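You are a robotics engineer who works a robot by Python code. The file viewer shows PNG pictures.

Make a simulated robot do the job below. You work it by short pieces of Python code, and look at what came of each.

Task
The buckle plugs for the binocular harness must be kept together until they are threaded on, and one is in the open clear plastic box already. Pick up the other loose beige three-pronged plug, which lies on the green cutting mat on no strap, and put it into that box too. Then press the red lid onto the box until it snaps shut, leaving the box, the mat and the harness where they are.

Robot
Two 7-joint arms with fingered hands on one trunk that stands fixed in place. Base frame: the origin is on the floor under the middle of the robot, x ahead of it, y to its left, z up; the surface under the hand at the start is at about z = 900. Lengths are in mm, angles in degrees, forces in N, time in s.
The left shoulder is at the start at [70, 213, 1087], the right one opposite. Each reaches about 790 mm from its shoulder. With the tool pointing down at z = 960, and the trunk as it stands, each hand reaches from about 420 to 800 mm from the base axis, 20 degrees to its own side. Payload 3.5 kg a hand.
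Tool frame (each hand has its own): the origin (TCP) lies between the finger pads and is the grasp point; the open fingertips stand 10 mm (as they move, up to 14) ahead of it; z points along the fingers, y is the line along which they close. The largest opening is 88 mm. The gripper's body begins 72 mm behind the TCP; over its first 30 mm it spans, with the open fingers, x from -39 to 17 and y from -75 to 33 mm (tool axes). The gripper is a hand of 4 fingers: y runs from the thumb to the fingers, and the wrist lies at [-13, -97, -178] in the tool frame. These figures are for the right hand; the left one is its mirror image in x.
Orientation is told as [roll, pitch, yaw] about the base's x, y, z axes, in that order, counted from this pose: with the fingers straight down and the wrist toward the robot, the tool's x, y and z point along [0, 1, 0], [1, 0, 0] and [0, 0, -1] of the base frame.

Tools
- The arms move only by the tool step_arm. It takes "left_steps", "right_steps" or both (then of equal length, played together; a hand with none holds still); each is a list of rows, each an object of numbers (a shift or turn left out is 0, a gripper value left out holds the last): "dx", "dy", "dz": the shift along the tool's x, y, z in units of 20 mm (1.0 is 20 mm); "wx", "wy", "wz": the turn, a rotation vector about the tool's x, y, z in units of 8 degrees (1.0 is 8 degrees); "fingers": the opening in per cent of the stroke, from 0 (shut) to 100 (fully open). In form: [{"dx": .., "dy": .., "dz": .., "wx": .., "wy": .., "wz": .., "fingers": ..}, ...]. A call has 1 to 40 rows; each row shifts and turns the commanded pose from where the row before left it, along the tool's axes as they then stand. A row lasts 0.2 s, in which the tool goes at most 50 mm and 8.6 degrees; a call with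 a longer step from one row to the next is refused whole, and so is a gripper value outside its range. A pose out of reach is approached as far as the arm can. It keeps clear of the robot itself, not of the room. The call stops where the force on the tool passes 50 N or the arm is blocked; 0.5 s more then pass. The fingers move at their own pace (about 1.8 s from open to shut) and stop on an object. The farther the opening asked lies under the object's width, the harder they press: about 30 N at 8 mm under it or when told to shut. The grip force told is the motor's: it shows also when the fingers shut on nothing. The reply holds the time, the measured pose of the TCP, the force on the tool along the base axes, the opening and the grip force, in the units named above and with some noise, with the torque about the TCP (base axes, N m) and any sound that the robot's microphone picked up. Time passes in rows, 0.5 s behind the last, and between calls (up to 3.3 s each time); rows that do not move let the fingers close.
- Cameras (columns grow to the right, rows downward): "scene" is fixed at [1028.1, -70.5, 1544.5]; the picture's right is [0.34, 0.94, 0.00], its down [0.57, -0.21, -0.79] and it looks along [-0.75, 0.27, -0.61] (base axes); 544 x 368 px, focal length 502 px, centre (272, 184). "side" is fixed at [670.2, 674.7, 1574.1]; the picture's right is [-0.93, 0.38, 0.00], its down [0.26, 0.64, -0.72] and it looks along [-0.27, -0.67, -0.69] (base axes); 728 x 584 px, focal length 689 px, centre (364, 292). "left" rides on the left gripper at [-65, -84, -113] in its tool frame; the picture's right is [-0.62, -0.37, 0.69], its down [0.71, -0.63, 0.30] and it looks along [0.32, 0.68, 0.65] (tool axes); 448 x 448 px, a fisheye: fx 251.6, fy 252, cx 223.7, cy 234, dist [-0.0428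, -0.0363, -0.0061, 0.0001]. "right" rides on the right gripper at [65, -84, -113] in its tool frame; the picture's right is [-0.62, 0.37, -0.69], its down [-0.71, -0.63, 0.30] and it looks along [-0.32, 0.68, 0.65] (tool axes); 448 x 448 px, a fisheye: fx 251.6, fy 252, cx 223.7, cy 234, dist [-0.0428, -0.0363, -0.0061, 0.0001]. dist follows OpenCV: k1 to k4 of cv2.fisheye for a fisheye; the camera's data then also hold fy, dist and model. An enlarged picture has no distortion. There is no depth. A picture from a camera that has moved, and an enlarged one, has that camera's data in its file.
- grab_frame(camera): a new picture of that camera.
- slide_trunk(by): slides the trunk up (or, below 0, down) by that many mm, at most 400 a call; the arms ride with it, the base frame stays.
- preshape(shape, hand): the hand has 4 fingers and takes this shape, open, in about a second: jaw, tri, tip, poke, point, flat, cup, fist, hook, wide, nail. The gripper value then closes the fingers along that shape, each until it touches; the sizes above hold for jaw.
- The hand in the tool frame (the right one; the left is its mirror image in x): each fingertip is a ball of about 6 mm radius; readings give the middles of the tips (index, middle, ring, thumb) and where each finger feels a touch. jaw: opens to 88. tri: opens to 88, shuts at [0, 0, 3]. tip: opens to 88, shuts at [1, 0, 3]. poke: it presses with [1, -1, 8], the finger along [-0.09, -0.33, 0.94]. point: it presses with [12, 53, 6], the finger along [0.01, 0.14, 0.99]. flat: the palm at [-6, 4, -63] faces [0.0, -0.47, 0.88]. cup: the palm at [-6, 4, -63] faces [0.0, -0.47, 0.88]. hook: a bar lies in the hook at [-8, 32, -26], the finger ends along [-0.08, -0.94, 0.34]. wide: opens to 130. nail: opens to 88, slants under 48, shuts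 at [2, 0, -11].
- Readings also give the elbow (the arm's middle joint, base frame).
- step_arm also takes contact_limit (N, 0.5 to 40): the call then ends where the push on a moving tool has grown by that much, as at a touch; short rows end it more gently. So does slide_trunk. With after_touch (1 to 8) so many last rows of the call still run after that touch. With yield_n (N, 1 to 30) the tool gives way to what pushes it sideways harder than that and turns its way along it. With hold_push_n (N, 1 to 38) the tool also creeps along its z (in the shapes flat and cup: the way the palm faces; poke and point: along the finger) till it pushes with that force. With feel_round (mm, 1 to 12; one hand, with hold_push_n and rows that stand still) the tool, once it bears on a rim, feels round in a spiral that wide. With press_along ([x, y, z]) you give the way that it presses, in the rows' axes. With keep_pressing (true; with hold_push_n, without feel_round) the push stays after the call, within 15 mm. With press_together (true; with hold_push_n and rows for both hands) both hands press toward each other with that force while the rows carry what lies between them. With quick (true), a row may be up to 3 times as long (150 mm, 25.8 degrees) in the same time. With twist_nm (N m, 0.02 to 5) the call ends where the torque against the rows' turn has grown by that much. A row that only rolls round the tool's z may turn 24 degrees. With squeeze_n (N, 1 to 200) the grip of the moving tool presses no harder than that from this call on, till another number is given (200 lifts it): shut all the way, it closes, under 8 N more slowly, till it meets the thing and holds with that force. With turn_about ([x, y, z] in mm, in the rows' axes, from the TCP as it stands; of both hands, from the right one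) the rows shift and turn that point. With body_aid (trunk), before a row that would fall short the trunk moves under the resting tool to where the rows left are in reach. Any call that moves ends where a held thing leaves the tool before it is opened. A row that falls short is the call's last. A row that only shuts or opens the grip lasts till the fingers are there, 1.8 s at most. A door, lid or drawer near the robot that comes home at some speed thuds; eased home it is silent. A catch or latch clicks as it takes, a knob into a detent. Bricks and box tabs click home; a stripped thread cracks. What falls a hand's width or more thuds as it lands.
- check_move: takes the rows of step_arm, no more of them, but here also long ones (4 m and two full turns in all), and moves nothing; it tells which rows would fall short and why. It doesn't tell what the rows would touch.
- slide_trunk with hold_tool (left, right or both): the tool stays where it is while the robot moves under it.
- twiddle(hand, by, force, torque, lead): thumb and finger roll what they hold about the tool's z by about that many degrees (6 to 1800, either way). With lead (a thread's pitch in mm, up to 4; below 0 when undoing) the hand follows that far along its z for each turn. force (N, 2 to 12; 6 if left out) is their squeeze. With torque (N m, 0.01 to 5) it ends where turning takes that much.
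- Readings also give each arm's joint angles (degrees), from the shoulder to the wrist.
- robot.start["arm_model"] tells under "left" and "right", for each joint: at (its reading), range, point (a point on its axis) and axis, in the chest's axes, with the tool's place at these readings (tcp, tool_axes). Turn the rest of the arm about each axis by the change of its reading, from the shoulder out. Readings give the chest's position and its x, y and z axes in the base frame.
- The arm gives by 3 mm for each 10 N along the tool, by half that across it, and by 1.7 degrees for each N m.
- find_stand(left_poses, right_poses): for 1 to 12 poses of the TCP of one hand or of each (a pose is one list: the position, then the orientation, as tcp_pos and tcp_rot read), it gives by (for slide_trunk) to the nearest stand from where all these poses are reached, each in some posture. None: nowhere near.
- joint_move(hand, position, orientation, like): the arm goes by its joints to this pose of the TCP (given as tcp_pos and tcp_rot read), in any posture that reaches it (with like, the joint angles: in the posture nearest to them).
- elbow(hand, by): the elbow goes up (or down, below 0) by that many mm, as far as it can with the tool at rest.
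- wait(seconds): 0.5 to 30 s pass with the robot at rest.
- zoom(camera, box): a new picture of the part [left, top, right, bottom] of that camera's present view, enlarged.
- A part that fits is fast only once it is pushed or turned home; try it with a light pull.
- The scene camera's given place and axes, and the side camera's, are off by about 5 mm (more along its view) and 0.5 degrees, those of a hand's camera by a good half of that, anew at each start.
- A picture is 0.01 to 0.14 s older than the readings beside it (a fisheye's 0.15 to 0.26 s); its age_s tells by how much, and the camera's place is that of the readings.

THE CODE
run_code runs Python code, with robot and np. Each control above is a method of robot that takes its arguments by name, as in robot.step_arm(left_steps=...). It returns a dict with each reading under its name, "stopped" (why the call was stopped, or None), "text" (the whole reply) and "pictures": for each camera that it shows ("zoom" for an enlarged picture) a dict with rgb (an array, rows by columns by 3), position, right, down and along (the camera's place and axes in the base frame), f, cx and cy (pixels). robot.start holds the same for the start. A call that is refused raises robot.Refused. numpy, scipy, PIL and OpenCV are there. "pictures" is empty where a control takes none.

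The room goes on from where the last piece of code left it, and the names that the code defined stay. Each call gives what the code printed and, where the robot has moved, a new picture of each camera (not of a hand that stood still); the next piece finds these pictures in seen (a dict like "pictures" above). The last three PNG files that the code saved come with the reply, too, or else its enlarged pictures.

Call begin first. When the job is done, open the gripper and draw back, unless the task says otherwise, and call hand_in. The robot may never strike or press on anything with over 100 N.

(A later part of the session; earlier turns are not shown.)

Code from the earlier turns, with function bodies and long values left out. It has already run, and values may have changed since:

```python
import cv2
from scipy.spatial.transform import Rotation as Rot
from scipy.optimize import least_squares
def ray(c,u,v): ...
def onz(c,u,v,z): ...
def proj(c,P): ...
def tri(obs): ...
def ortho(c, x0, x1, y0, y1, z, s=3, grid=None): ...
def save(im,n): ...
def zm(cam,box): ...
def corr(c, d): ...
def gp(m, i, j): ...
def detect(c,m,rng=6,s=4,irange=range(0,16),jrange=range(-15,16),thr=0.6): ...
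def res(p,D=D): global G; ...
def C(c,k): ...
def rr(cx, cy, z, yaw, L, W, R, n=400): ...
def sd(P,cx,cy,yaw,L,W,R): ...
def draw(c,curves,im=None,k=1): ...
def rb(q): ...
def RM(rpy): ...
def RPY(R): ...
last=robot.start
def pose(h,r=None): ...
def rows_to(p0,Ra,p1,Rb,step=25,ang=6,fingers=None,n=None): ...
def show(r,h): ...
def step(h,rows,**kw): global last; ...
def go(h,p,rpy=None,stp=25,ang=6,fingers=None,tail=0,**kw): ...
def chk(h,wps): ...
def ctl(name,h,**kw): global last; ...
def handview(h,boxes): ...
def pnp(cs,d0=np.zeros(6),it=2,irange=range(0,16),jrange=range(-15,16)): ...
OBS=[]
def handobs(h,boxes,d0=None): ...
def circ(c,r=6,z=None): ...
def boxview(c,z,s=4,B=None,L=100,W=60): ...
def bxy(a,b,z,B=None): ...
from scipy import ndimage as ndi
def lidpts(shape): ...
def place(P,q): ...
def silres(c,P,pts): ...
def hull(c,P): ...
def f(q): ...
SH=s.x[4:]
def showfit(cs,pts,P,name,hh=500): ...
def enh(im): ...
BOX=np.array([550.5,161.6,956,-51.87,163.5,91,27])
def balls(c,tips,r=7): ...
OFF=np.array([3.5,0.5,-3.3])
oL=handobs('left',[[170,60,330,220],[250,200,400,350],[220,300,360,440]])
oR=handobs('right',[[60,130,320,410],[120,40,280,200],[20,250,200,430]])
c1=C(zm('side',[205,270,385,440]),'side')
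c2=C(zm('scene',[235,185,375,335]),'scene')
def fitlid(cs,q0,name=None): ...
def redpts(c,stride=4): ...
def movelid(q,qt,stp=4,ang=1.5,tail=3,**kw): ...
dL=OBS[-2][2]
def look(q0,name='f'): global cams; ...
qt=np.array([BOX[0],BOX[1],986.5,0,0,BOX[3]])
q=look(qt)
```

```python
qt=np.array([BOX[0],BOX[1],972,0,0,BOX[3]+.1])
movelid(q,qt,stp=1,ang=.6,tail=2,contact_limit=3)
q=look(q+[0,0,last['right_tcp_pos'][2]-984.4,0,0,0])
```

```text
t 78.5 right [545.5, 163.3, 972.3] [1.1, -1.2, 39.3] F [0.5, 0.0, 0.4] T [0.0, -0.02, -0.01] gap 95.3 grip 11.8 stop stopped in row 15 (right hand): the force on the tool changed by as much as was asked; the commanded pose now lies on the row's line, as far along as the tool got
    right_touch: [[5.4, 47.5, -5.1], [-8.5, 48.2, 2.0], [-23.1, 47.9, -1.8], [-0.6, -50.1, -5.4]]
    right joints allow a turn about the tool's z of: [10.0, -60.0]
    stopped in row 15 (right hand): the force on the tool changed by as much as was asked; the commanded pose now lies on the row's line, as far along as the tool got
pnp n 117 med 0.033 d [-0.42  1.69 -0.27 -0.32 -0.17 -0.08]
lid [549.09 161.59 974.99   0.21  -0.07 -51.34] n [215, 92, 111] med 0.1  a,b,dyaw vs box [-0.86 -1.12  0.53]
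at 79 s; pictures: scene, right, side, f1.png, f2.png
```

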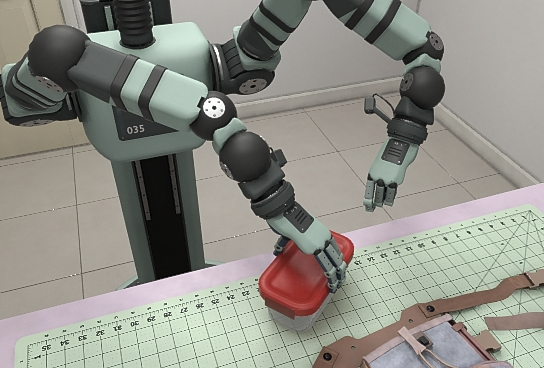

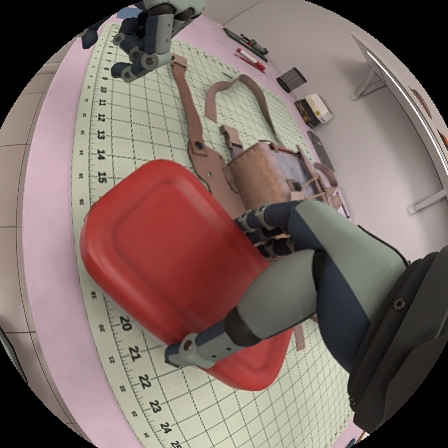

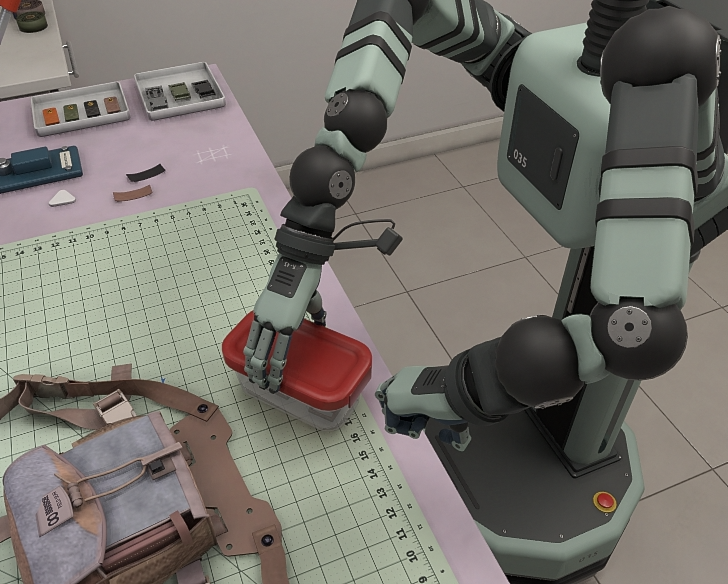

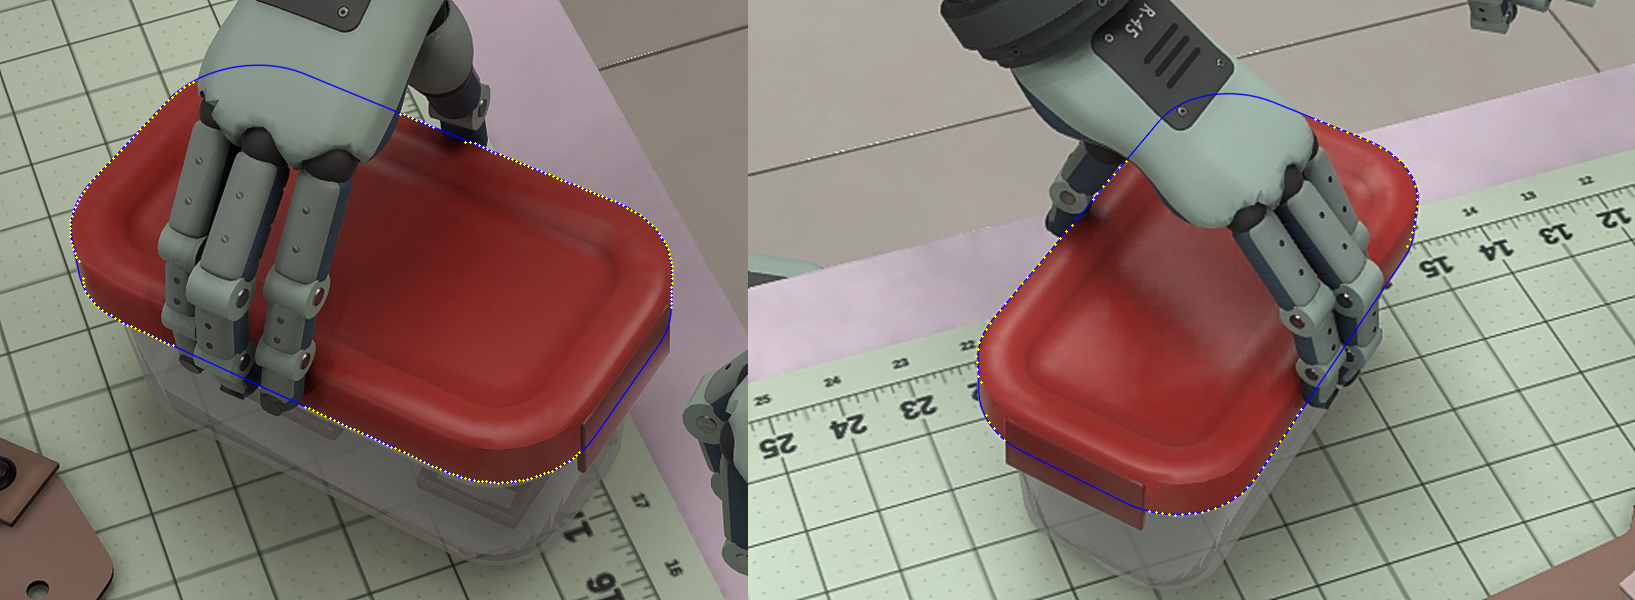

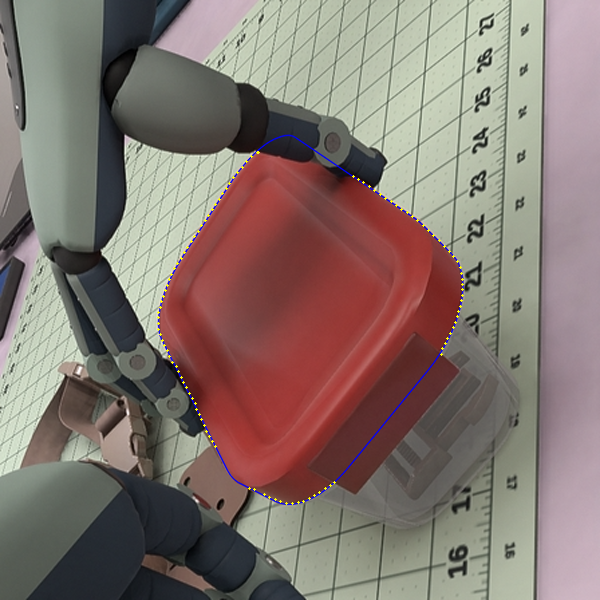

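```python
qt=np.array([BOX[0],BOX[1],976.3,0,0,BOX[3]])
movelid(q,qt,stp=1,ang=.6,tail=3)
q=look(qt,None)
```

```text
t 79.6 right [546.3, 164.2, 973.1] [1.1, -1.1, 38.8] F [-0.5, -0.5, -0.3] T [-0.01, 0.0, 0.03] gap 95.3 grip 12.1 stop None
    right_touch: [[4.9, 48.2, -4.7], [-9.3, 47.8, 1.7], [-23.0, 48.6, -1.9], [0.7, -50.2, -4.4]]
    right joints allow a turn about the tool's z of: [10.0, -60.0]
pnp n 118 med 0.033 d [-0.57  1.68 -0.15 -0.32 -0.18 -0.08]
lid [550.09 161.45 976.02   0.13  -0.02 -52.24] n [214, 94, 109] med 0.09  a,b,dyaw vs box [-0.13 -0.42 -0.37]
at 80 s; pictures: scene, side, 170_zoom.png, 171_zoom.png, 172_zoom.png
```

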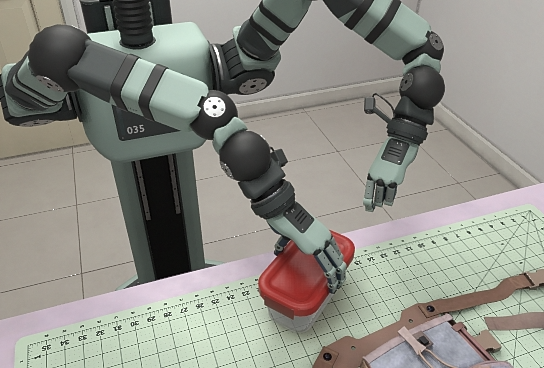

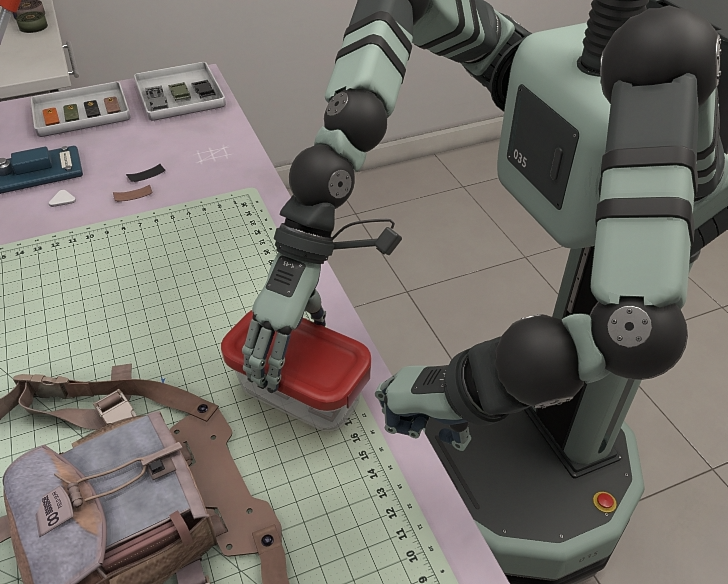

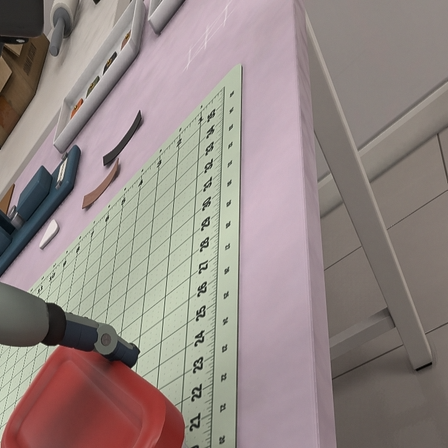

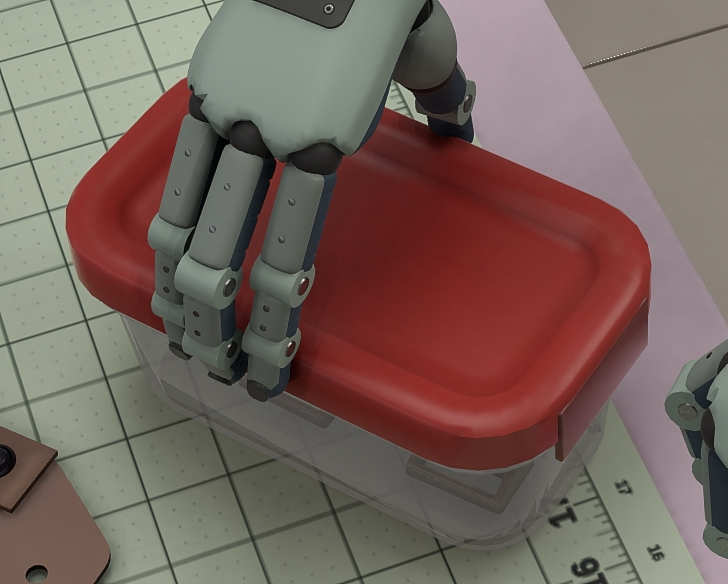

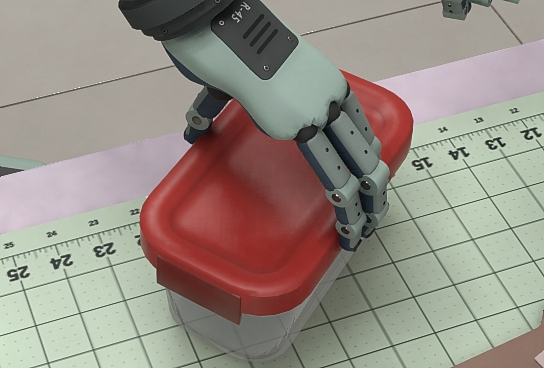

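```python
qt=np.array([BOX[0]+.5,BOX[1]+.3,964,q[3],q[4],q[5]+.1])
movelid(q,qt,stp=.8,ang=.6,tail=2,contact_limit=4)
q=look(q+[0,0,last['right_tcp_pos'][2]-973.1,0,0,0])
```

```text
t 83.7 right [548.1, 164.4, 961.2] [1.1, -1.2, 38.9] F [0.5, -0.9, 2.0] T [0.0, -0.03, -0.02] gap 97.1 grip 12.5 stop None
    right_touch: [[5.3, 48.2, -5.8], [-9.3, 47.6, 3.0], [-22.6, 47.7, -3.2], [0.0, -49.1, -3.6]]
    right joints allow a turn about the tool's z of: [10.0, -60.0]
pnp n 122 med 0.035 d [-0.75  1.48  0.01 -0.31 -0.2  -0.08]
lid [551.25 162.92 964.91  -0.24  -0.09 -52.24] n [210, 97, 104] med 0.11  a,b,dyaw vs box [-0.57  1.41 -0.37]
at 84 s; pictures: scene, right, side, f1.png, f2.png
```

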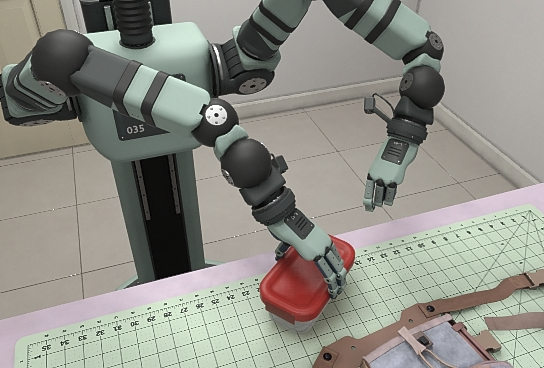

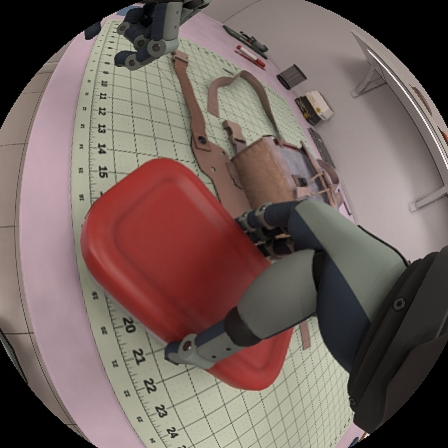

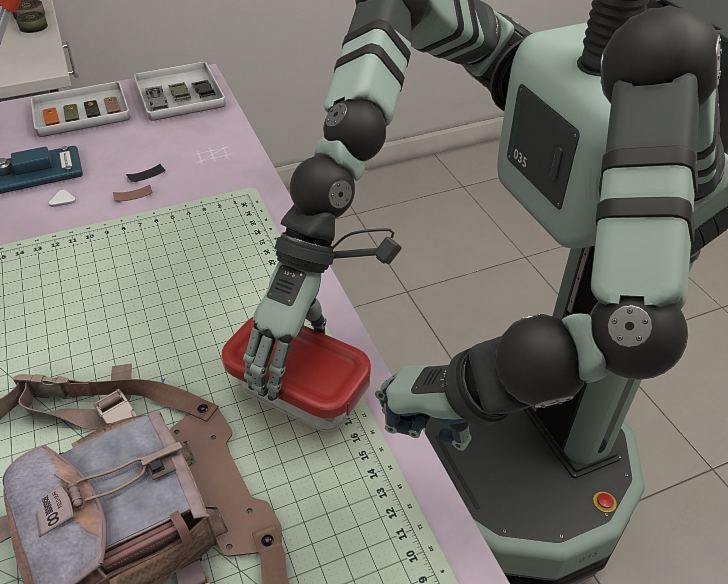

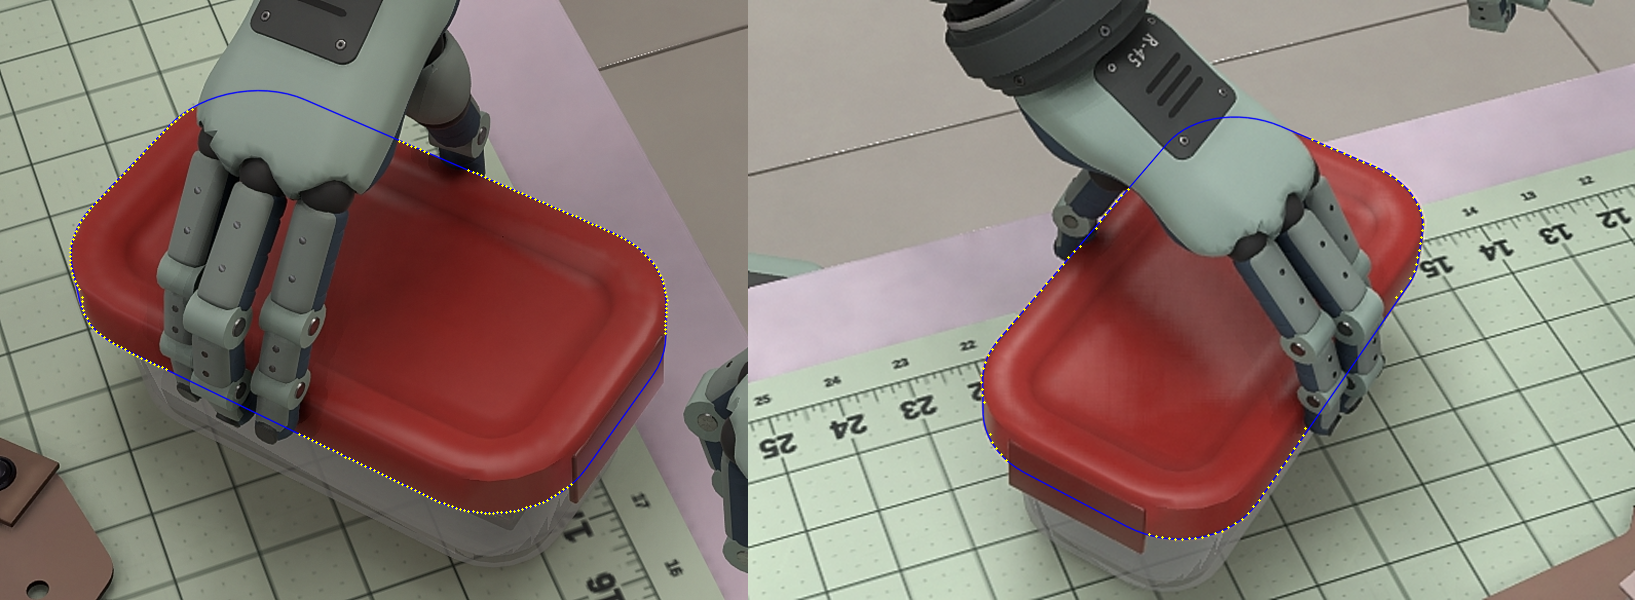

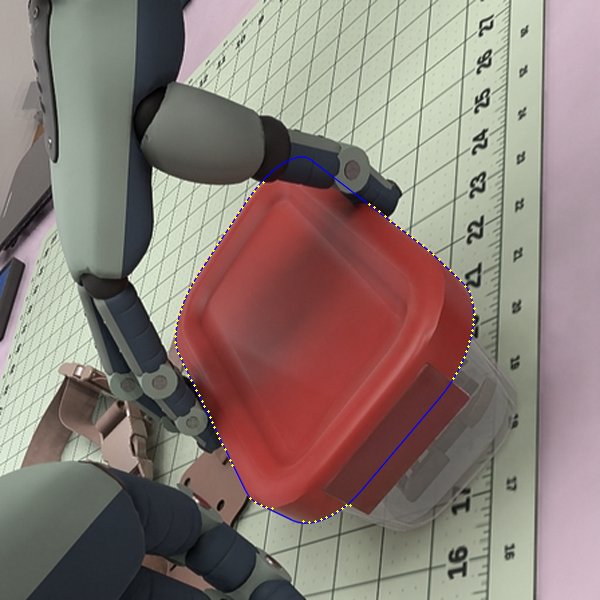

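```python
P,R=pose('right')
step('right',rows_to(P,R,P+[0,0,-6],R,.6)+[{}]*2,contact_limit=5)
print(last['text'])
q=look(q,None)
```

```text
t 85.9 right [545.8, 163.3, 962.1] [1.0, -1.3, 38.9] F [0.8, 0.1, 2.5] T [-0.04, 0.05, -0.02] gap 95.3 grip 12.2 stop stopped in row 9 (right hand): the force on the tool changed by as much as was asked; the commanded pose now lies on the row's line, as far along as the tool got
    right_touch: [[6.2, 47.8, -5.8], [-9.1, 48.4, 1.3], [-22.8, 47.7, -2.7], [-0.1, -49.4, -4.7]]
    right joints allow a turn about the tool's z of: [10.0, -60.0]
    stopped in row 9 (right hand): the force on the tool changed by as much as was asked; the commanded pose now lies on the row's line, as far along as the tool got
t: 85.9
left_tcp_pos: [465.1, 324.8, 987.9]
left_tcp_rot: [0.3, 0.1, -51.2]
left_force: [-0.8, -0.5, -0.1]
left_wrist_torque: [-0.03, -0.02, 0.03]
left_finger_gap: 37.5
left_grip_force: 0.0
left_shape: nail
left_fingertips: [[-1.6, 25.2, -9.9], [7.4, -2.6, -40.0], [20.3, -5.2, -46.5], [-1.3, -24.5, -10.8]]
left_joint angles: [147.0, 8.2, -46.3, 100.6, -68.2, -28.1, -48.8]
left_elbow: [246.5, 275.2, 1315.9]
right_tcp_pos: [545.8, 163.3, 962.1]
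right_tcp_rot: [1.0, -1.3, 38.9]
right_force: [0.8, 0.1, 2.5]
right_wrist_torque: [-0.04, 0.05, -0.02]
right_finger_gap: 95.3
right_grip_force: 12.2
right_shape: wide
right_fingertips: [[5.6, 53.2, -0.1], [-9.1, 52.5, 2.2], [-22.8, 50.7, 0.5], [-0.2, -53.2, -0.9]]
right_touch: [[6.2, 47.8, -5.8], [-9.1, 48.4, 1.3], [-22.8, 47.7, -2.7], [-0.1, -49.4, -4.7]]
right_joint angles: [127.5, -13.8, 52.1, 71.3, 28.9, -16.5, -25.6]
right_elbow: [307.4, -121.3, 1244.5]
right joints allow a turn about the tool's z of: [10.0, -60.0]
trunk travel left (down, up): [-651.0, 189.0]
chest position: [3.7, 1.5, 1088.2]
chest axes: [[1.0, 0.0, -0.003], [0.0, 1.0, -0.0016], [0.003, 0.0016, 1.0]]
stopped in row 9 (right hand): the force on the tool changed by as much as was asked; the commanded pose now lies on the row's line, as far along as the tool got
pnp n 120 med 0.034 d [ 0.05  1.88 -0.63 -0.34 -0.13 -0.07]
lid [550.33 162.19 964.97  -0.2   -0.07 -51.96] n [212, 98, 105] med 0.09  a,b,dyaw vs box [-0.57  0.22 -0.09]
at 86 s; pictures: scene, side, 184_zoom.png, 185_zoom.png, 186_zoom.png
```

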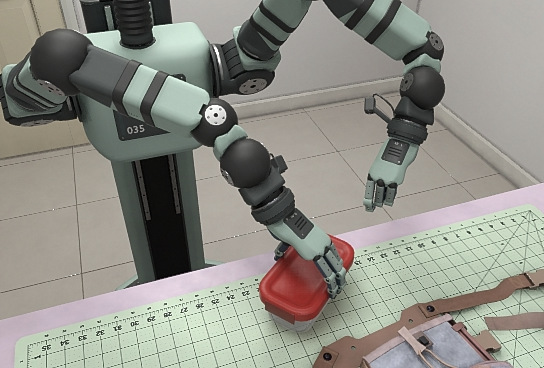

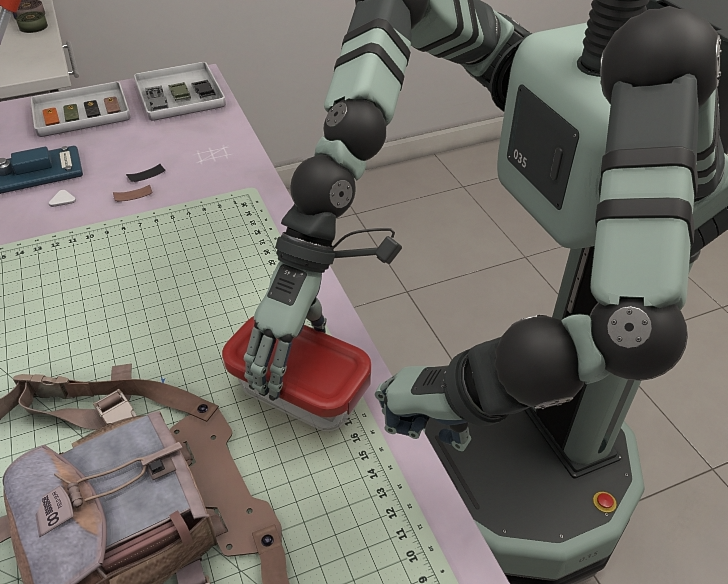

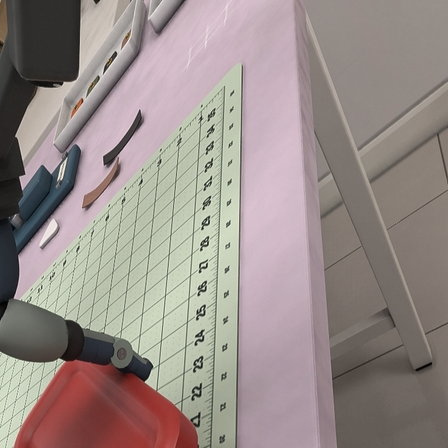

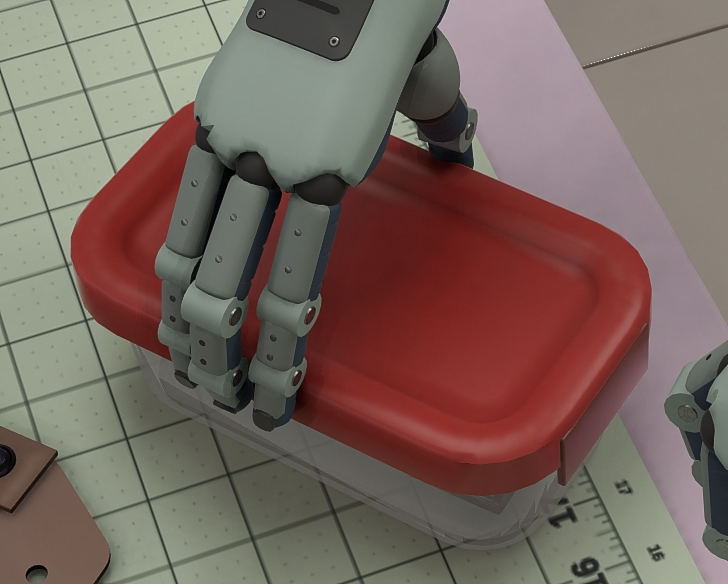

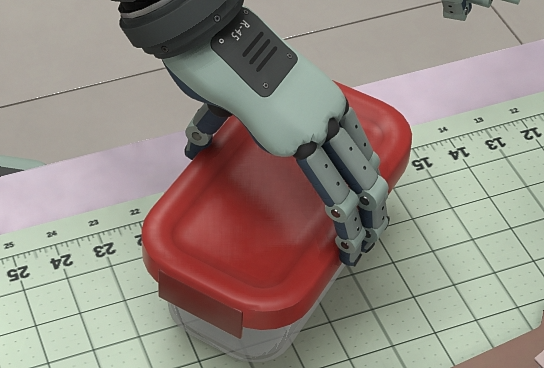

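```python
step('right',[{'fingers':90}]+[{}]*2)
P,R=pose('right')
go('right',P+[0,0,70],[0,0,38],stp=7,tail=1,contact_limit=4)
ctl('preshape','right',shape='fist',hand='right')
step('right',[{}]*3); print(last['right_fingertips'])
q=look(q,None); qrest=q.copy()
a=zm('side',[190,230,400,440]); b=zm('scene',[220,160,400,340]); c=zm('left',[110,40,310,240])
```

```text
t 87.6 right [548.1, 162.6, 961.1] [1.1, -1.1, 39.0] F [0.0, 0.3, -0.2] T [-0.02, 0.0, -0.01] gap 118.0 grip 0.0 stop None
    right joints allow a turn about the tool's z of: [10.0, -60.0]
    heard: snap
t 91.0 right [547.6, 164.5, 1031.0] [0.1, 0.1, 38.0] F [-0.1, 0.1, 0.1] T [0.01, 0.01, 0.01] gap 118.0 grip 0.0 stop None
    right joints allow a turn about the tool's z of: [0.0, -60.0]
t 92.6 right [547.5, 164.6, 1031.0] [0.1, 0.1, 38.0] F [-0.2, 0.5, 0.1] T [0.02, -0.02, 0.02] gap 0.0 grip 0.1 stop None
t 93.3 right [547.6, 164.6, 1031.0] [0.1, 0.1, 38.0] F [-0.5, 0.1, 0.4] T [0.02, -0.01, 0.0] gap 0.0 grip 0.1 stop None
    right joints allow a turn about the tool's z of: [0.0, -60.0]
[[3.5, -4.7, -48.8], [-8.3, -6.3, -48.4], [-20.7, -8.4, -52.4], [17.5, 15.7, -15.7]]
pnp n 182 med 0.031 d [-0.62  1.62 -0.15 -0.31 -0.18 -0.08]
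lid [550.15 161.73 964.88  -0.19  -0.04 -51.84] n [263, 128, 118] med 0.09  a,b,dyaw vs box [-0.31 -0.19  0.03]
at 93 s; pictures: scene, right, side, 197_zoom.png, 198_zoom.png, 199_zoom.png
```

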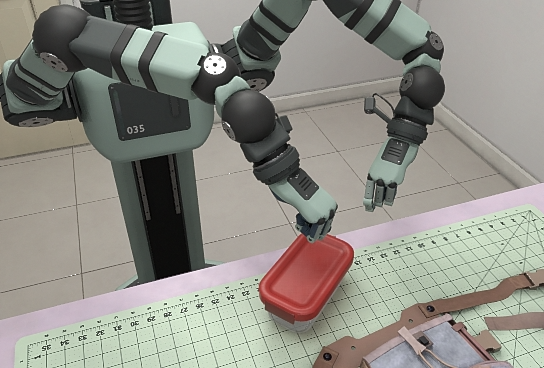

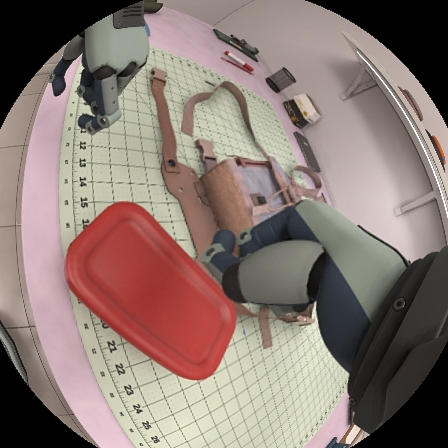

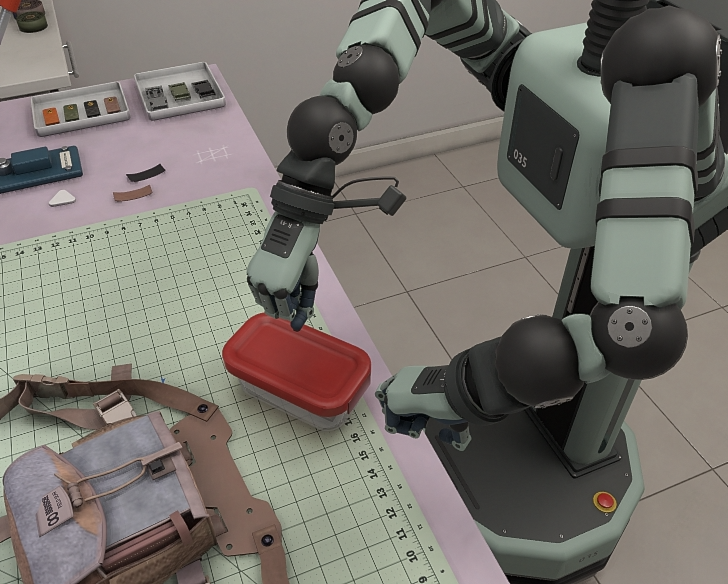

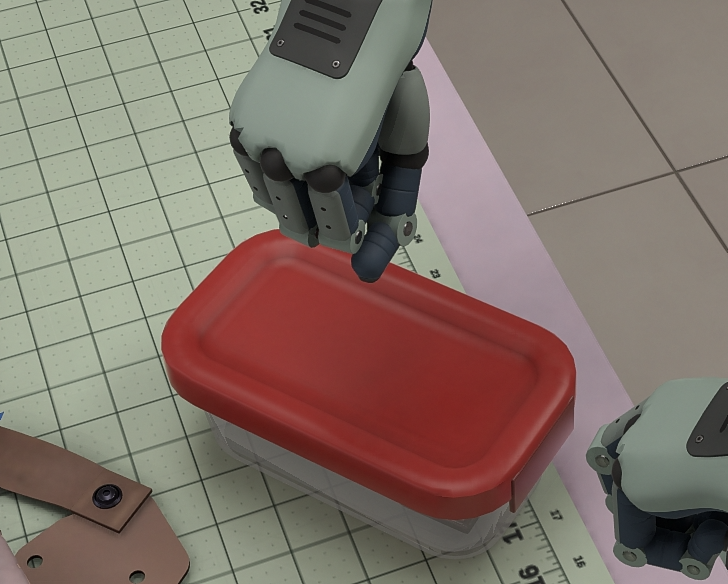

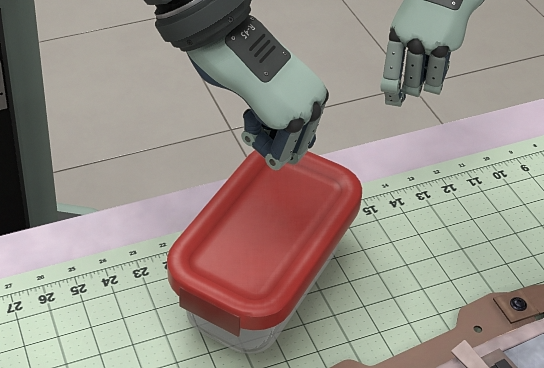

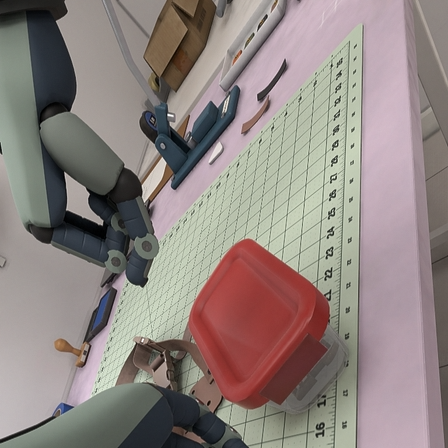

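```python
ctl('preshape','right',shape='poke',hand='right'); print(last['right_fingertips'])
ctr=bxy(0,0,0)-OFF
go('right',[ctr[0]+1,ctr[1],985],[0,0,38],stp=8,tail=2,contact_limit=4)
P,R=pose('right')
step('right',rows_to(P,R,P+[0,0,-20],R,1.5)+[{}]*2,contact_limit=4)
print(last['right_fingertips'])
a=zm('side',[190,230,400,440]); b=zm('scene',[220,160,400,340])
```

```text
t 94.9 right [547.5, 164.6, 1031.0] [0.1, 0.1, 38.0] F [-0.3, -0.3, -0.3] T [-0.02, 0.05, 0.0] gap 0.0 grip 0.1 stop None
[[1.1, 4.1, 3.8], [-7.6, -2.1, -36.3], [-22.0, -5.9, -40.5], [11.6, 2.6, -31.2]]
t 97.6 right [547.0, 161.3, 983.5] [0.1, 0.1, 38.0] F [-1.1, 0.1, -0.1] T [-0.02, 0.01, -0.01] gap 0.0 grip 0.3 stop None
    right joints allow a turn about the tool's z of: [0.0, -60.0]
t 100.4 right [547.9, 159.8, 974.4] [0.1, 0.1, 38.0] F [-0.1, -0.5, 0.4] T [-0.02, 0.0, 0.02] gap 0.0 grip 0.1 stop stopped in row 11 (right hand): the force on the tool changed by as much as was asked; the commanded pose now lies on the row's line, as far along as the tool got
    right joints allow a turn about the tool's z of: [0.0, -60.0]
    stopped in row 11 (right hand): the force on the tool changed by as much as was asked; the commanded pose now lies on the row's line, as far along as the tool got
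[[1.8, -0.8, 1.8], [-7.6, -2.8, -38.7], [-20.2, -5.2, -46.0], [4.9, -3.3, -34.3]]
at 100 s; pictures: scene, right, side, 204_zoom.png, 205_zoom.png
```

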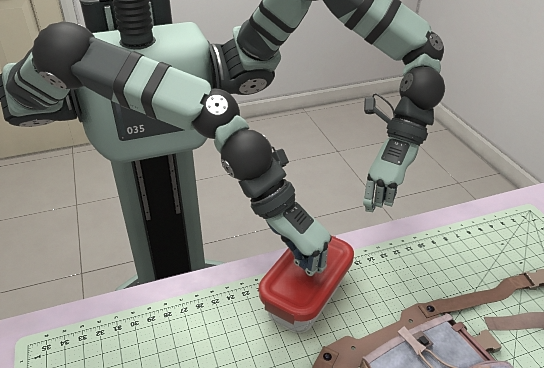

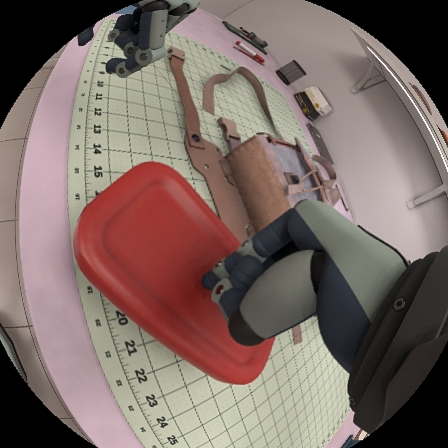

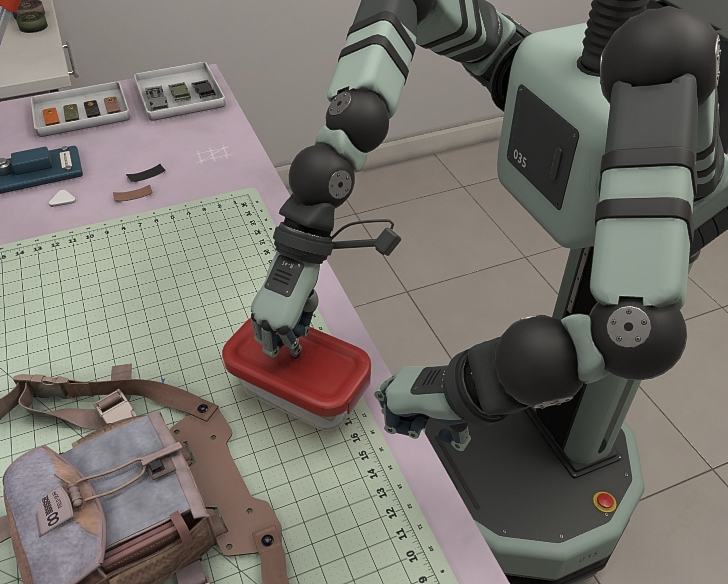

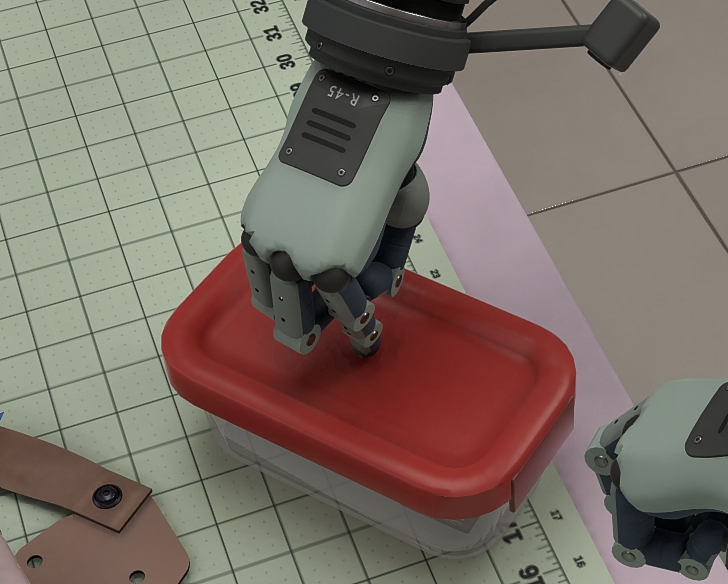

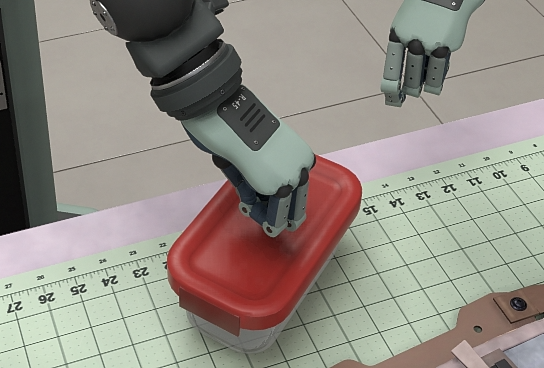

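```python
for F in (15,30):
    step('right',[{}]*10,hold_push_n=F,press_along=[0,0,1])
    print(last['right_fingertips'])
    q=look(q,None)
a=zm('side',[190,230,400,440]); b=zm('scene',[220,160,400,340])
```

```text
t 102.7 right [547.2, 161.5, 973.4] [0.3, -0.5, 38.0] F [-2.1, -1.2, 14.9] T [0.08, 0.06, 0.01] gap 0.0 grip 0.1 stop None
    right_touch: [[4.7, 1.7, 8.1], -, -, -]
    right joints allow a turn about the tool's z of: [10.0, -60.0]
[[1.1, -2.1, 2.1], [-7.6, -2.8, -38.7], [-20.2, -5.2, -46.0], [4.9, -3.3, -34.3]]
pnp n 119 med 0.035 d [-0.28  1.7  -1.29 -0.36 -0.25 -0.11]
lid [550.24 161.58 964.74  -0.22   0.02 -51.87] n [244, 116, 89] med 0.08  a,b,dyaw vs box [-0.15 -0.22  0.  ]
t 105.0 right [549.2, 161.3, 972.7] [0.5, -1.2, 37.9] F [-3.5, -1.6, 29.7] T [0.09, 0.13, 0.0] gap 0.0 grip 0.1 stop None
    right_touch: [[5.7, -0.1, 8.1], -, -, -]
    right joints allow a turn about the tool's z of: [10.0, -60.0]
[[2.2, -2.7, 1.1], [-7.6, -2.8, -38.7], [-20.2, -5.2, -46.0], [4.9, -3.3, -34.3]]
pnp n 119 med 0.038 d [-2.14  1.69 -0.71 -0.4  -0.22 -0.09]
lid [550.31 161.65 964.66  -0.22   0.01 -51.87] n [245, 115, 97] med 0.09  a,b,dyaw vs box [-0.16 -0.12 -0.  ]
at 105 s; pictures: scene, side, 218_zoom.png, 219_zoom.png, 220_zoom.png
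```

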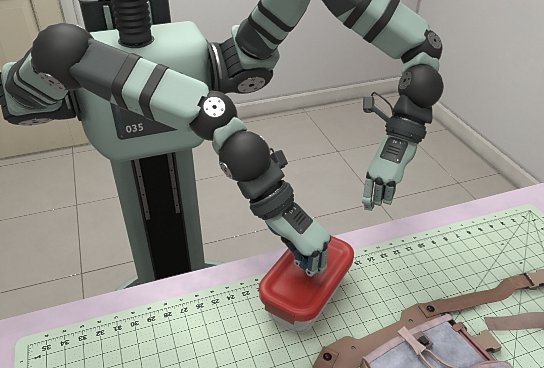

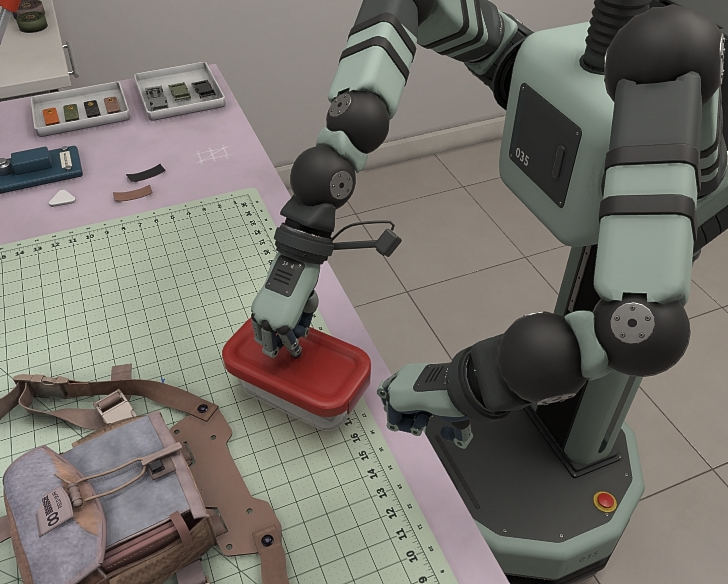

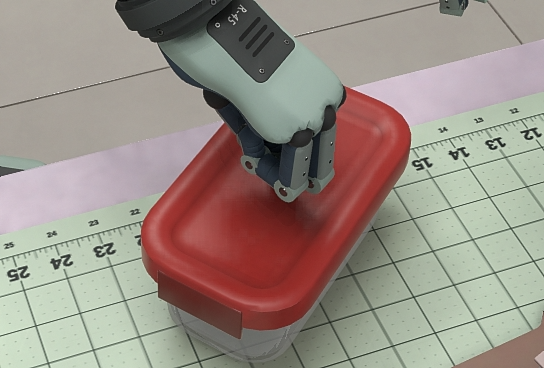

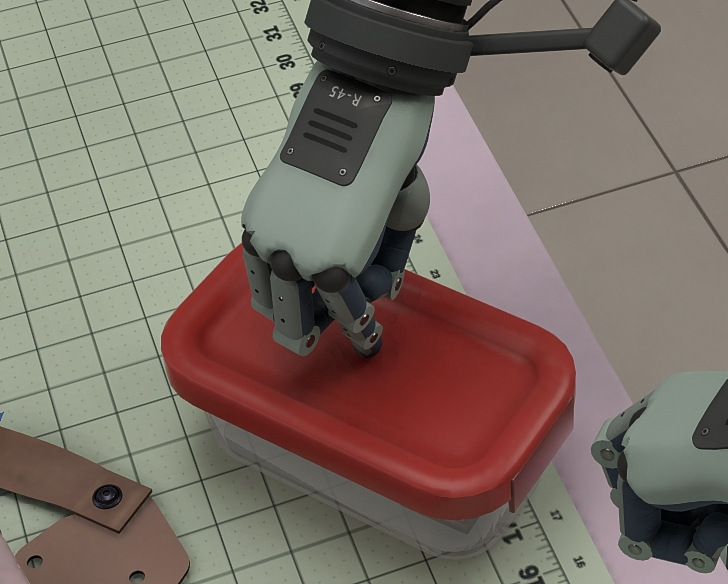

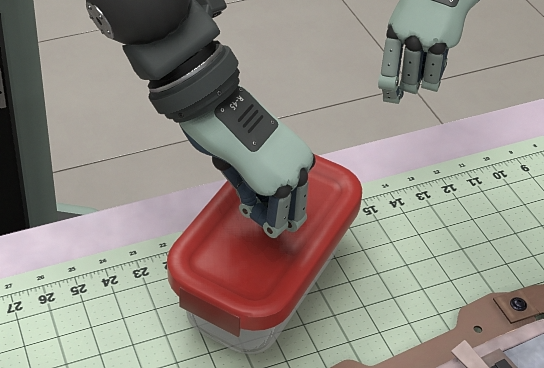

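```python
for a_ in (52,-52):
    P,R=pose('right')
    go('right',[P[0],P[1],990],[0,0,38],stp=4,tail=1)
    t=bxy(a_,0,0)-OFF
    go('right',[t[0]+1,t[1]-1,988],[0,0,38],stp=12,tail=1,contact_limit=5)
    go('right',[t[0]+1,t[1]-1,969],[0,0,38],stp=2,contact_limit=3)
    step('right',[{}]*10,hold_push_n=28,press_along=[0,0,1])
    q=look(q,None)
P,R=pose('right')
go('right',[P[0],P[1],1020],[0,0,38],stp=5,tail=3)
q=look(q,'f')
```

```text
t 106.7 right [548.5, 160.8, 976.1] [-0.1, 0.6, 37.9] F [-0.8, 0.4, 7.1] T [0.08, -0.06, -0.05] gap 0.0 grip 0.0 stop None
    right_touch: [[2.9, 14.7, 11.3], -, -, -]
    right joints allow a turn about the tool's z of: [0.0, -60.0]
t 109.4 right [580.7, 118.4, 983.2] [-0.6, 0.6, 38.0] F [-0.8, -0.4, -0.8] T [0.0, -0.03, -0.01] gap 0.0 grip 0.1 stop None
    right joints allow a turn about the tool's z of: [20.0, -60.0]
t 111.5 right [580.1, 118.5, 974.7] [-0.2, 0.2, 37.9] F [0.4, -0.2, 0.0] T [0.0, 0.03, -0.03] gap 0.0 grip 0.1 stop stopped in row 8 (right hand): the force on the tool changed by as much as was asked; the commanded pose now lies on the row's line, as far along as the tool got
    right_touch: [[4.3, 4.2, 8.9], -, -, -]
    right joints allow a turn about the tool's z of: [20.0, -60.0]
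    stopped in row 8 (right hand): the force on the tool changed by as much as was asked; the commanded pose now lies on the row's line, as far along as the tool got
t 114.0 right [581.9, 119.8, 972.5] [0.1, -1.5, 37.9] F [-0.3, -1.4, 27.6] T [0.1, 0.06, -0.03] gap 0.0 grip 0.1 stop None
    right_touch: [[5.4, 0.1, 7.5], -, -, -]
    right joints allow a turn about the tool's z of: [20.0, -60.0]
pnp n 145 med 0.034 d [-2.03  3.33 -1.16 -0.42 -0.19 -0.17]
lid [558.64 163.59 962.8   -0.27  -2.77 -49.97] n [101, 61, 68] med 0.11  a,b,dyaw vs box [3.46 7.63 1.9 ]
t 115.3 right [579.6, 119.7, 976.9] [0.0, 1.2, 38.0] F [-1.8, -1.0, 5.0] T [0.01, 0.01, -0.02] gap 0.0 grip 0.0 stop None
    right_touch: [[2.5, 8.3, 10.9], -, -, -]
    right joints allow a turn about the tool's z of: [20.0, -50.0]
t 120.4 right [515.2, 201.0, 982.7] [0.1, 0.5, 38.1] F [0.0, 0.0, -1.0] T [0.01, -0.02, -0.01] gap 0.0 grip 0.0 stop None
    right joints allow a turn about the tool's z of: [0.0, -60.0]
t 122.3 right [516.0, 200.7, 973.4] [-0.2, 0.0, 38.2] F [-0.1, 0.0, -0.1] T [0.01, 0.03, -0.05] gap 0.0 grip 0.0 stop stopped in row 7 (right hand): the force on the tool changed by as much as was asked; the commanded pose now lies on the row's line, as far along as the tool got
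    right_touch: [[3.8, 4.1, 9.2], -, -, -]
    right joints allow a turn about the tool's z of: [0.0, -60.0]
    stopped in row 7 (right hand): the force on the tool changed by as much as was asked; the commanded pose now lies on the row's line, as far along as the tool got
t 124.8 right [519.0, 201.7, 973.1] [0.3, -1.5, 37.8] F [2.7, 2.0, 27.8] T [0.09, 0.05, 0.02] gap 0.0 grip 0.1 stop None
    right_touch: [[5.0, 0.0, 9.1], -, -, -]
    right joints allow a turn about the tool's z of: [0.0, -60.0]
pnp n 122 med 0.039 d [-2.31  0.61 -0.21 -0.34 -0.14 -0.12]
lid [559.2  169.63 964.44  -0.23  -0.22 -51.29] n [250, 123, 48] med 0.08  a,b,dyaw vs box [-0.94 11.8   0.58]
t 127.9 right [517.2, 201.9, 1003.4] [-0.2, 1.8, 38.6] F [-0.2, 0.5, 0.0] T [-0.01, 0.02, -0.03] gap 0.0 grip 0.0 stop None
    right joints allow a turn about the tool's z of: [0.0, -50.0]
pnp n 139 med 0.036 d [-2.65  0.74 -0.07 -0.38 -0.13 -0.08]
lid [558.79 170.21 964.61  -0.3   -0.11 -50.65] n [259, 132, 67] med 0.08  a,b,dyaw vs box [-1.66 11.83  1.22]
at 128 s; pictures: scene, right, side, f1.png, f2.png
```

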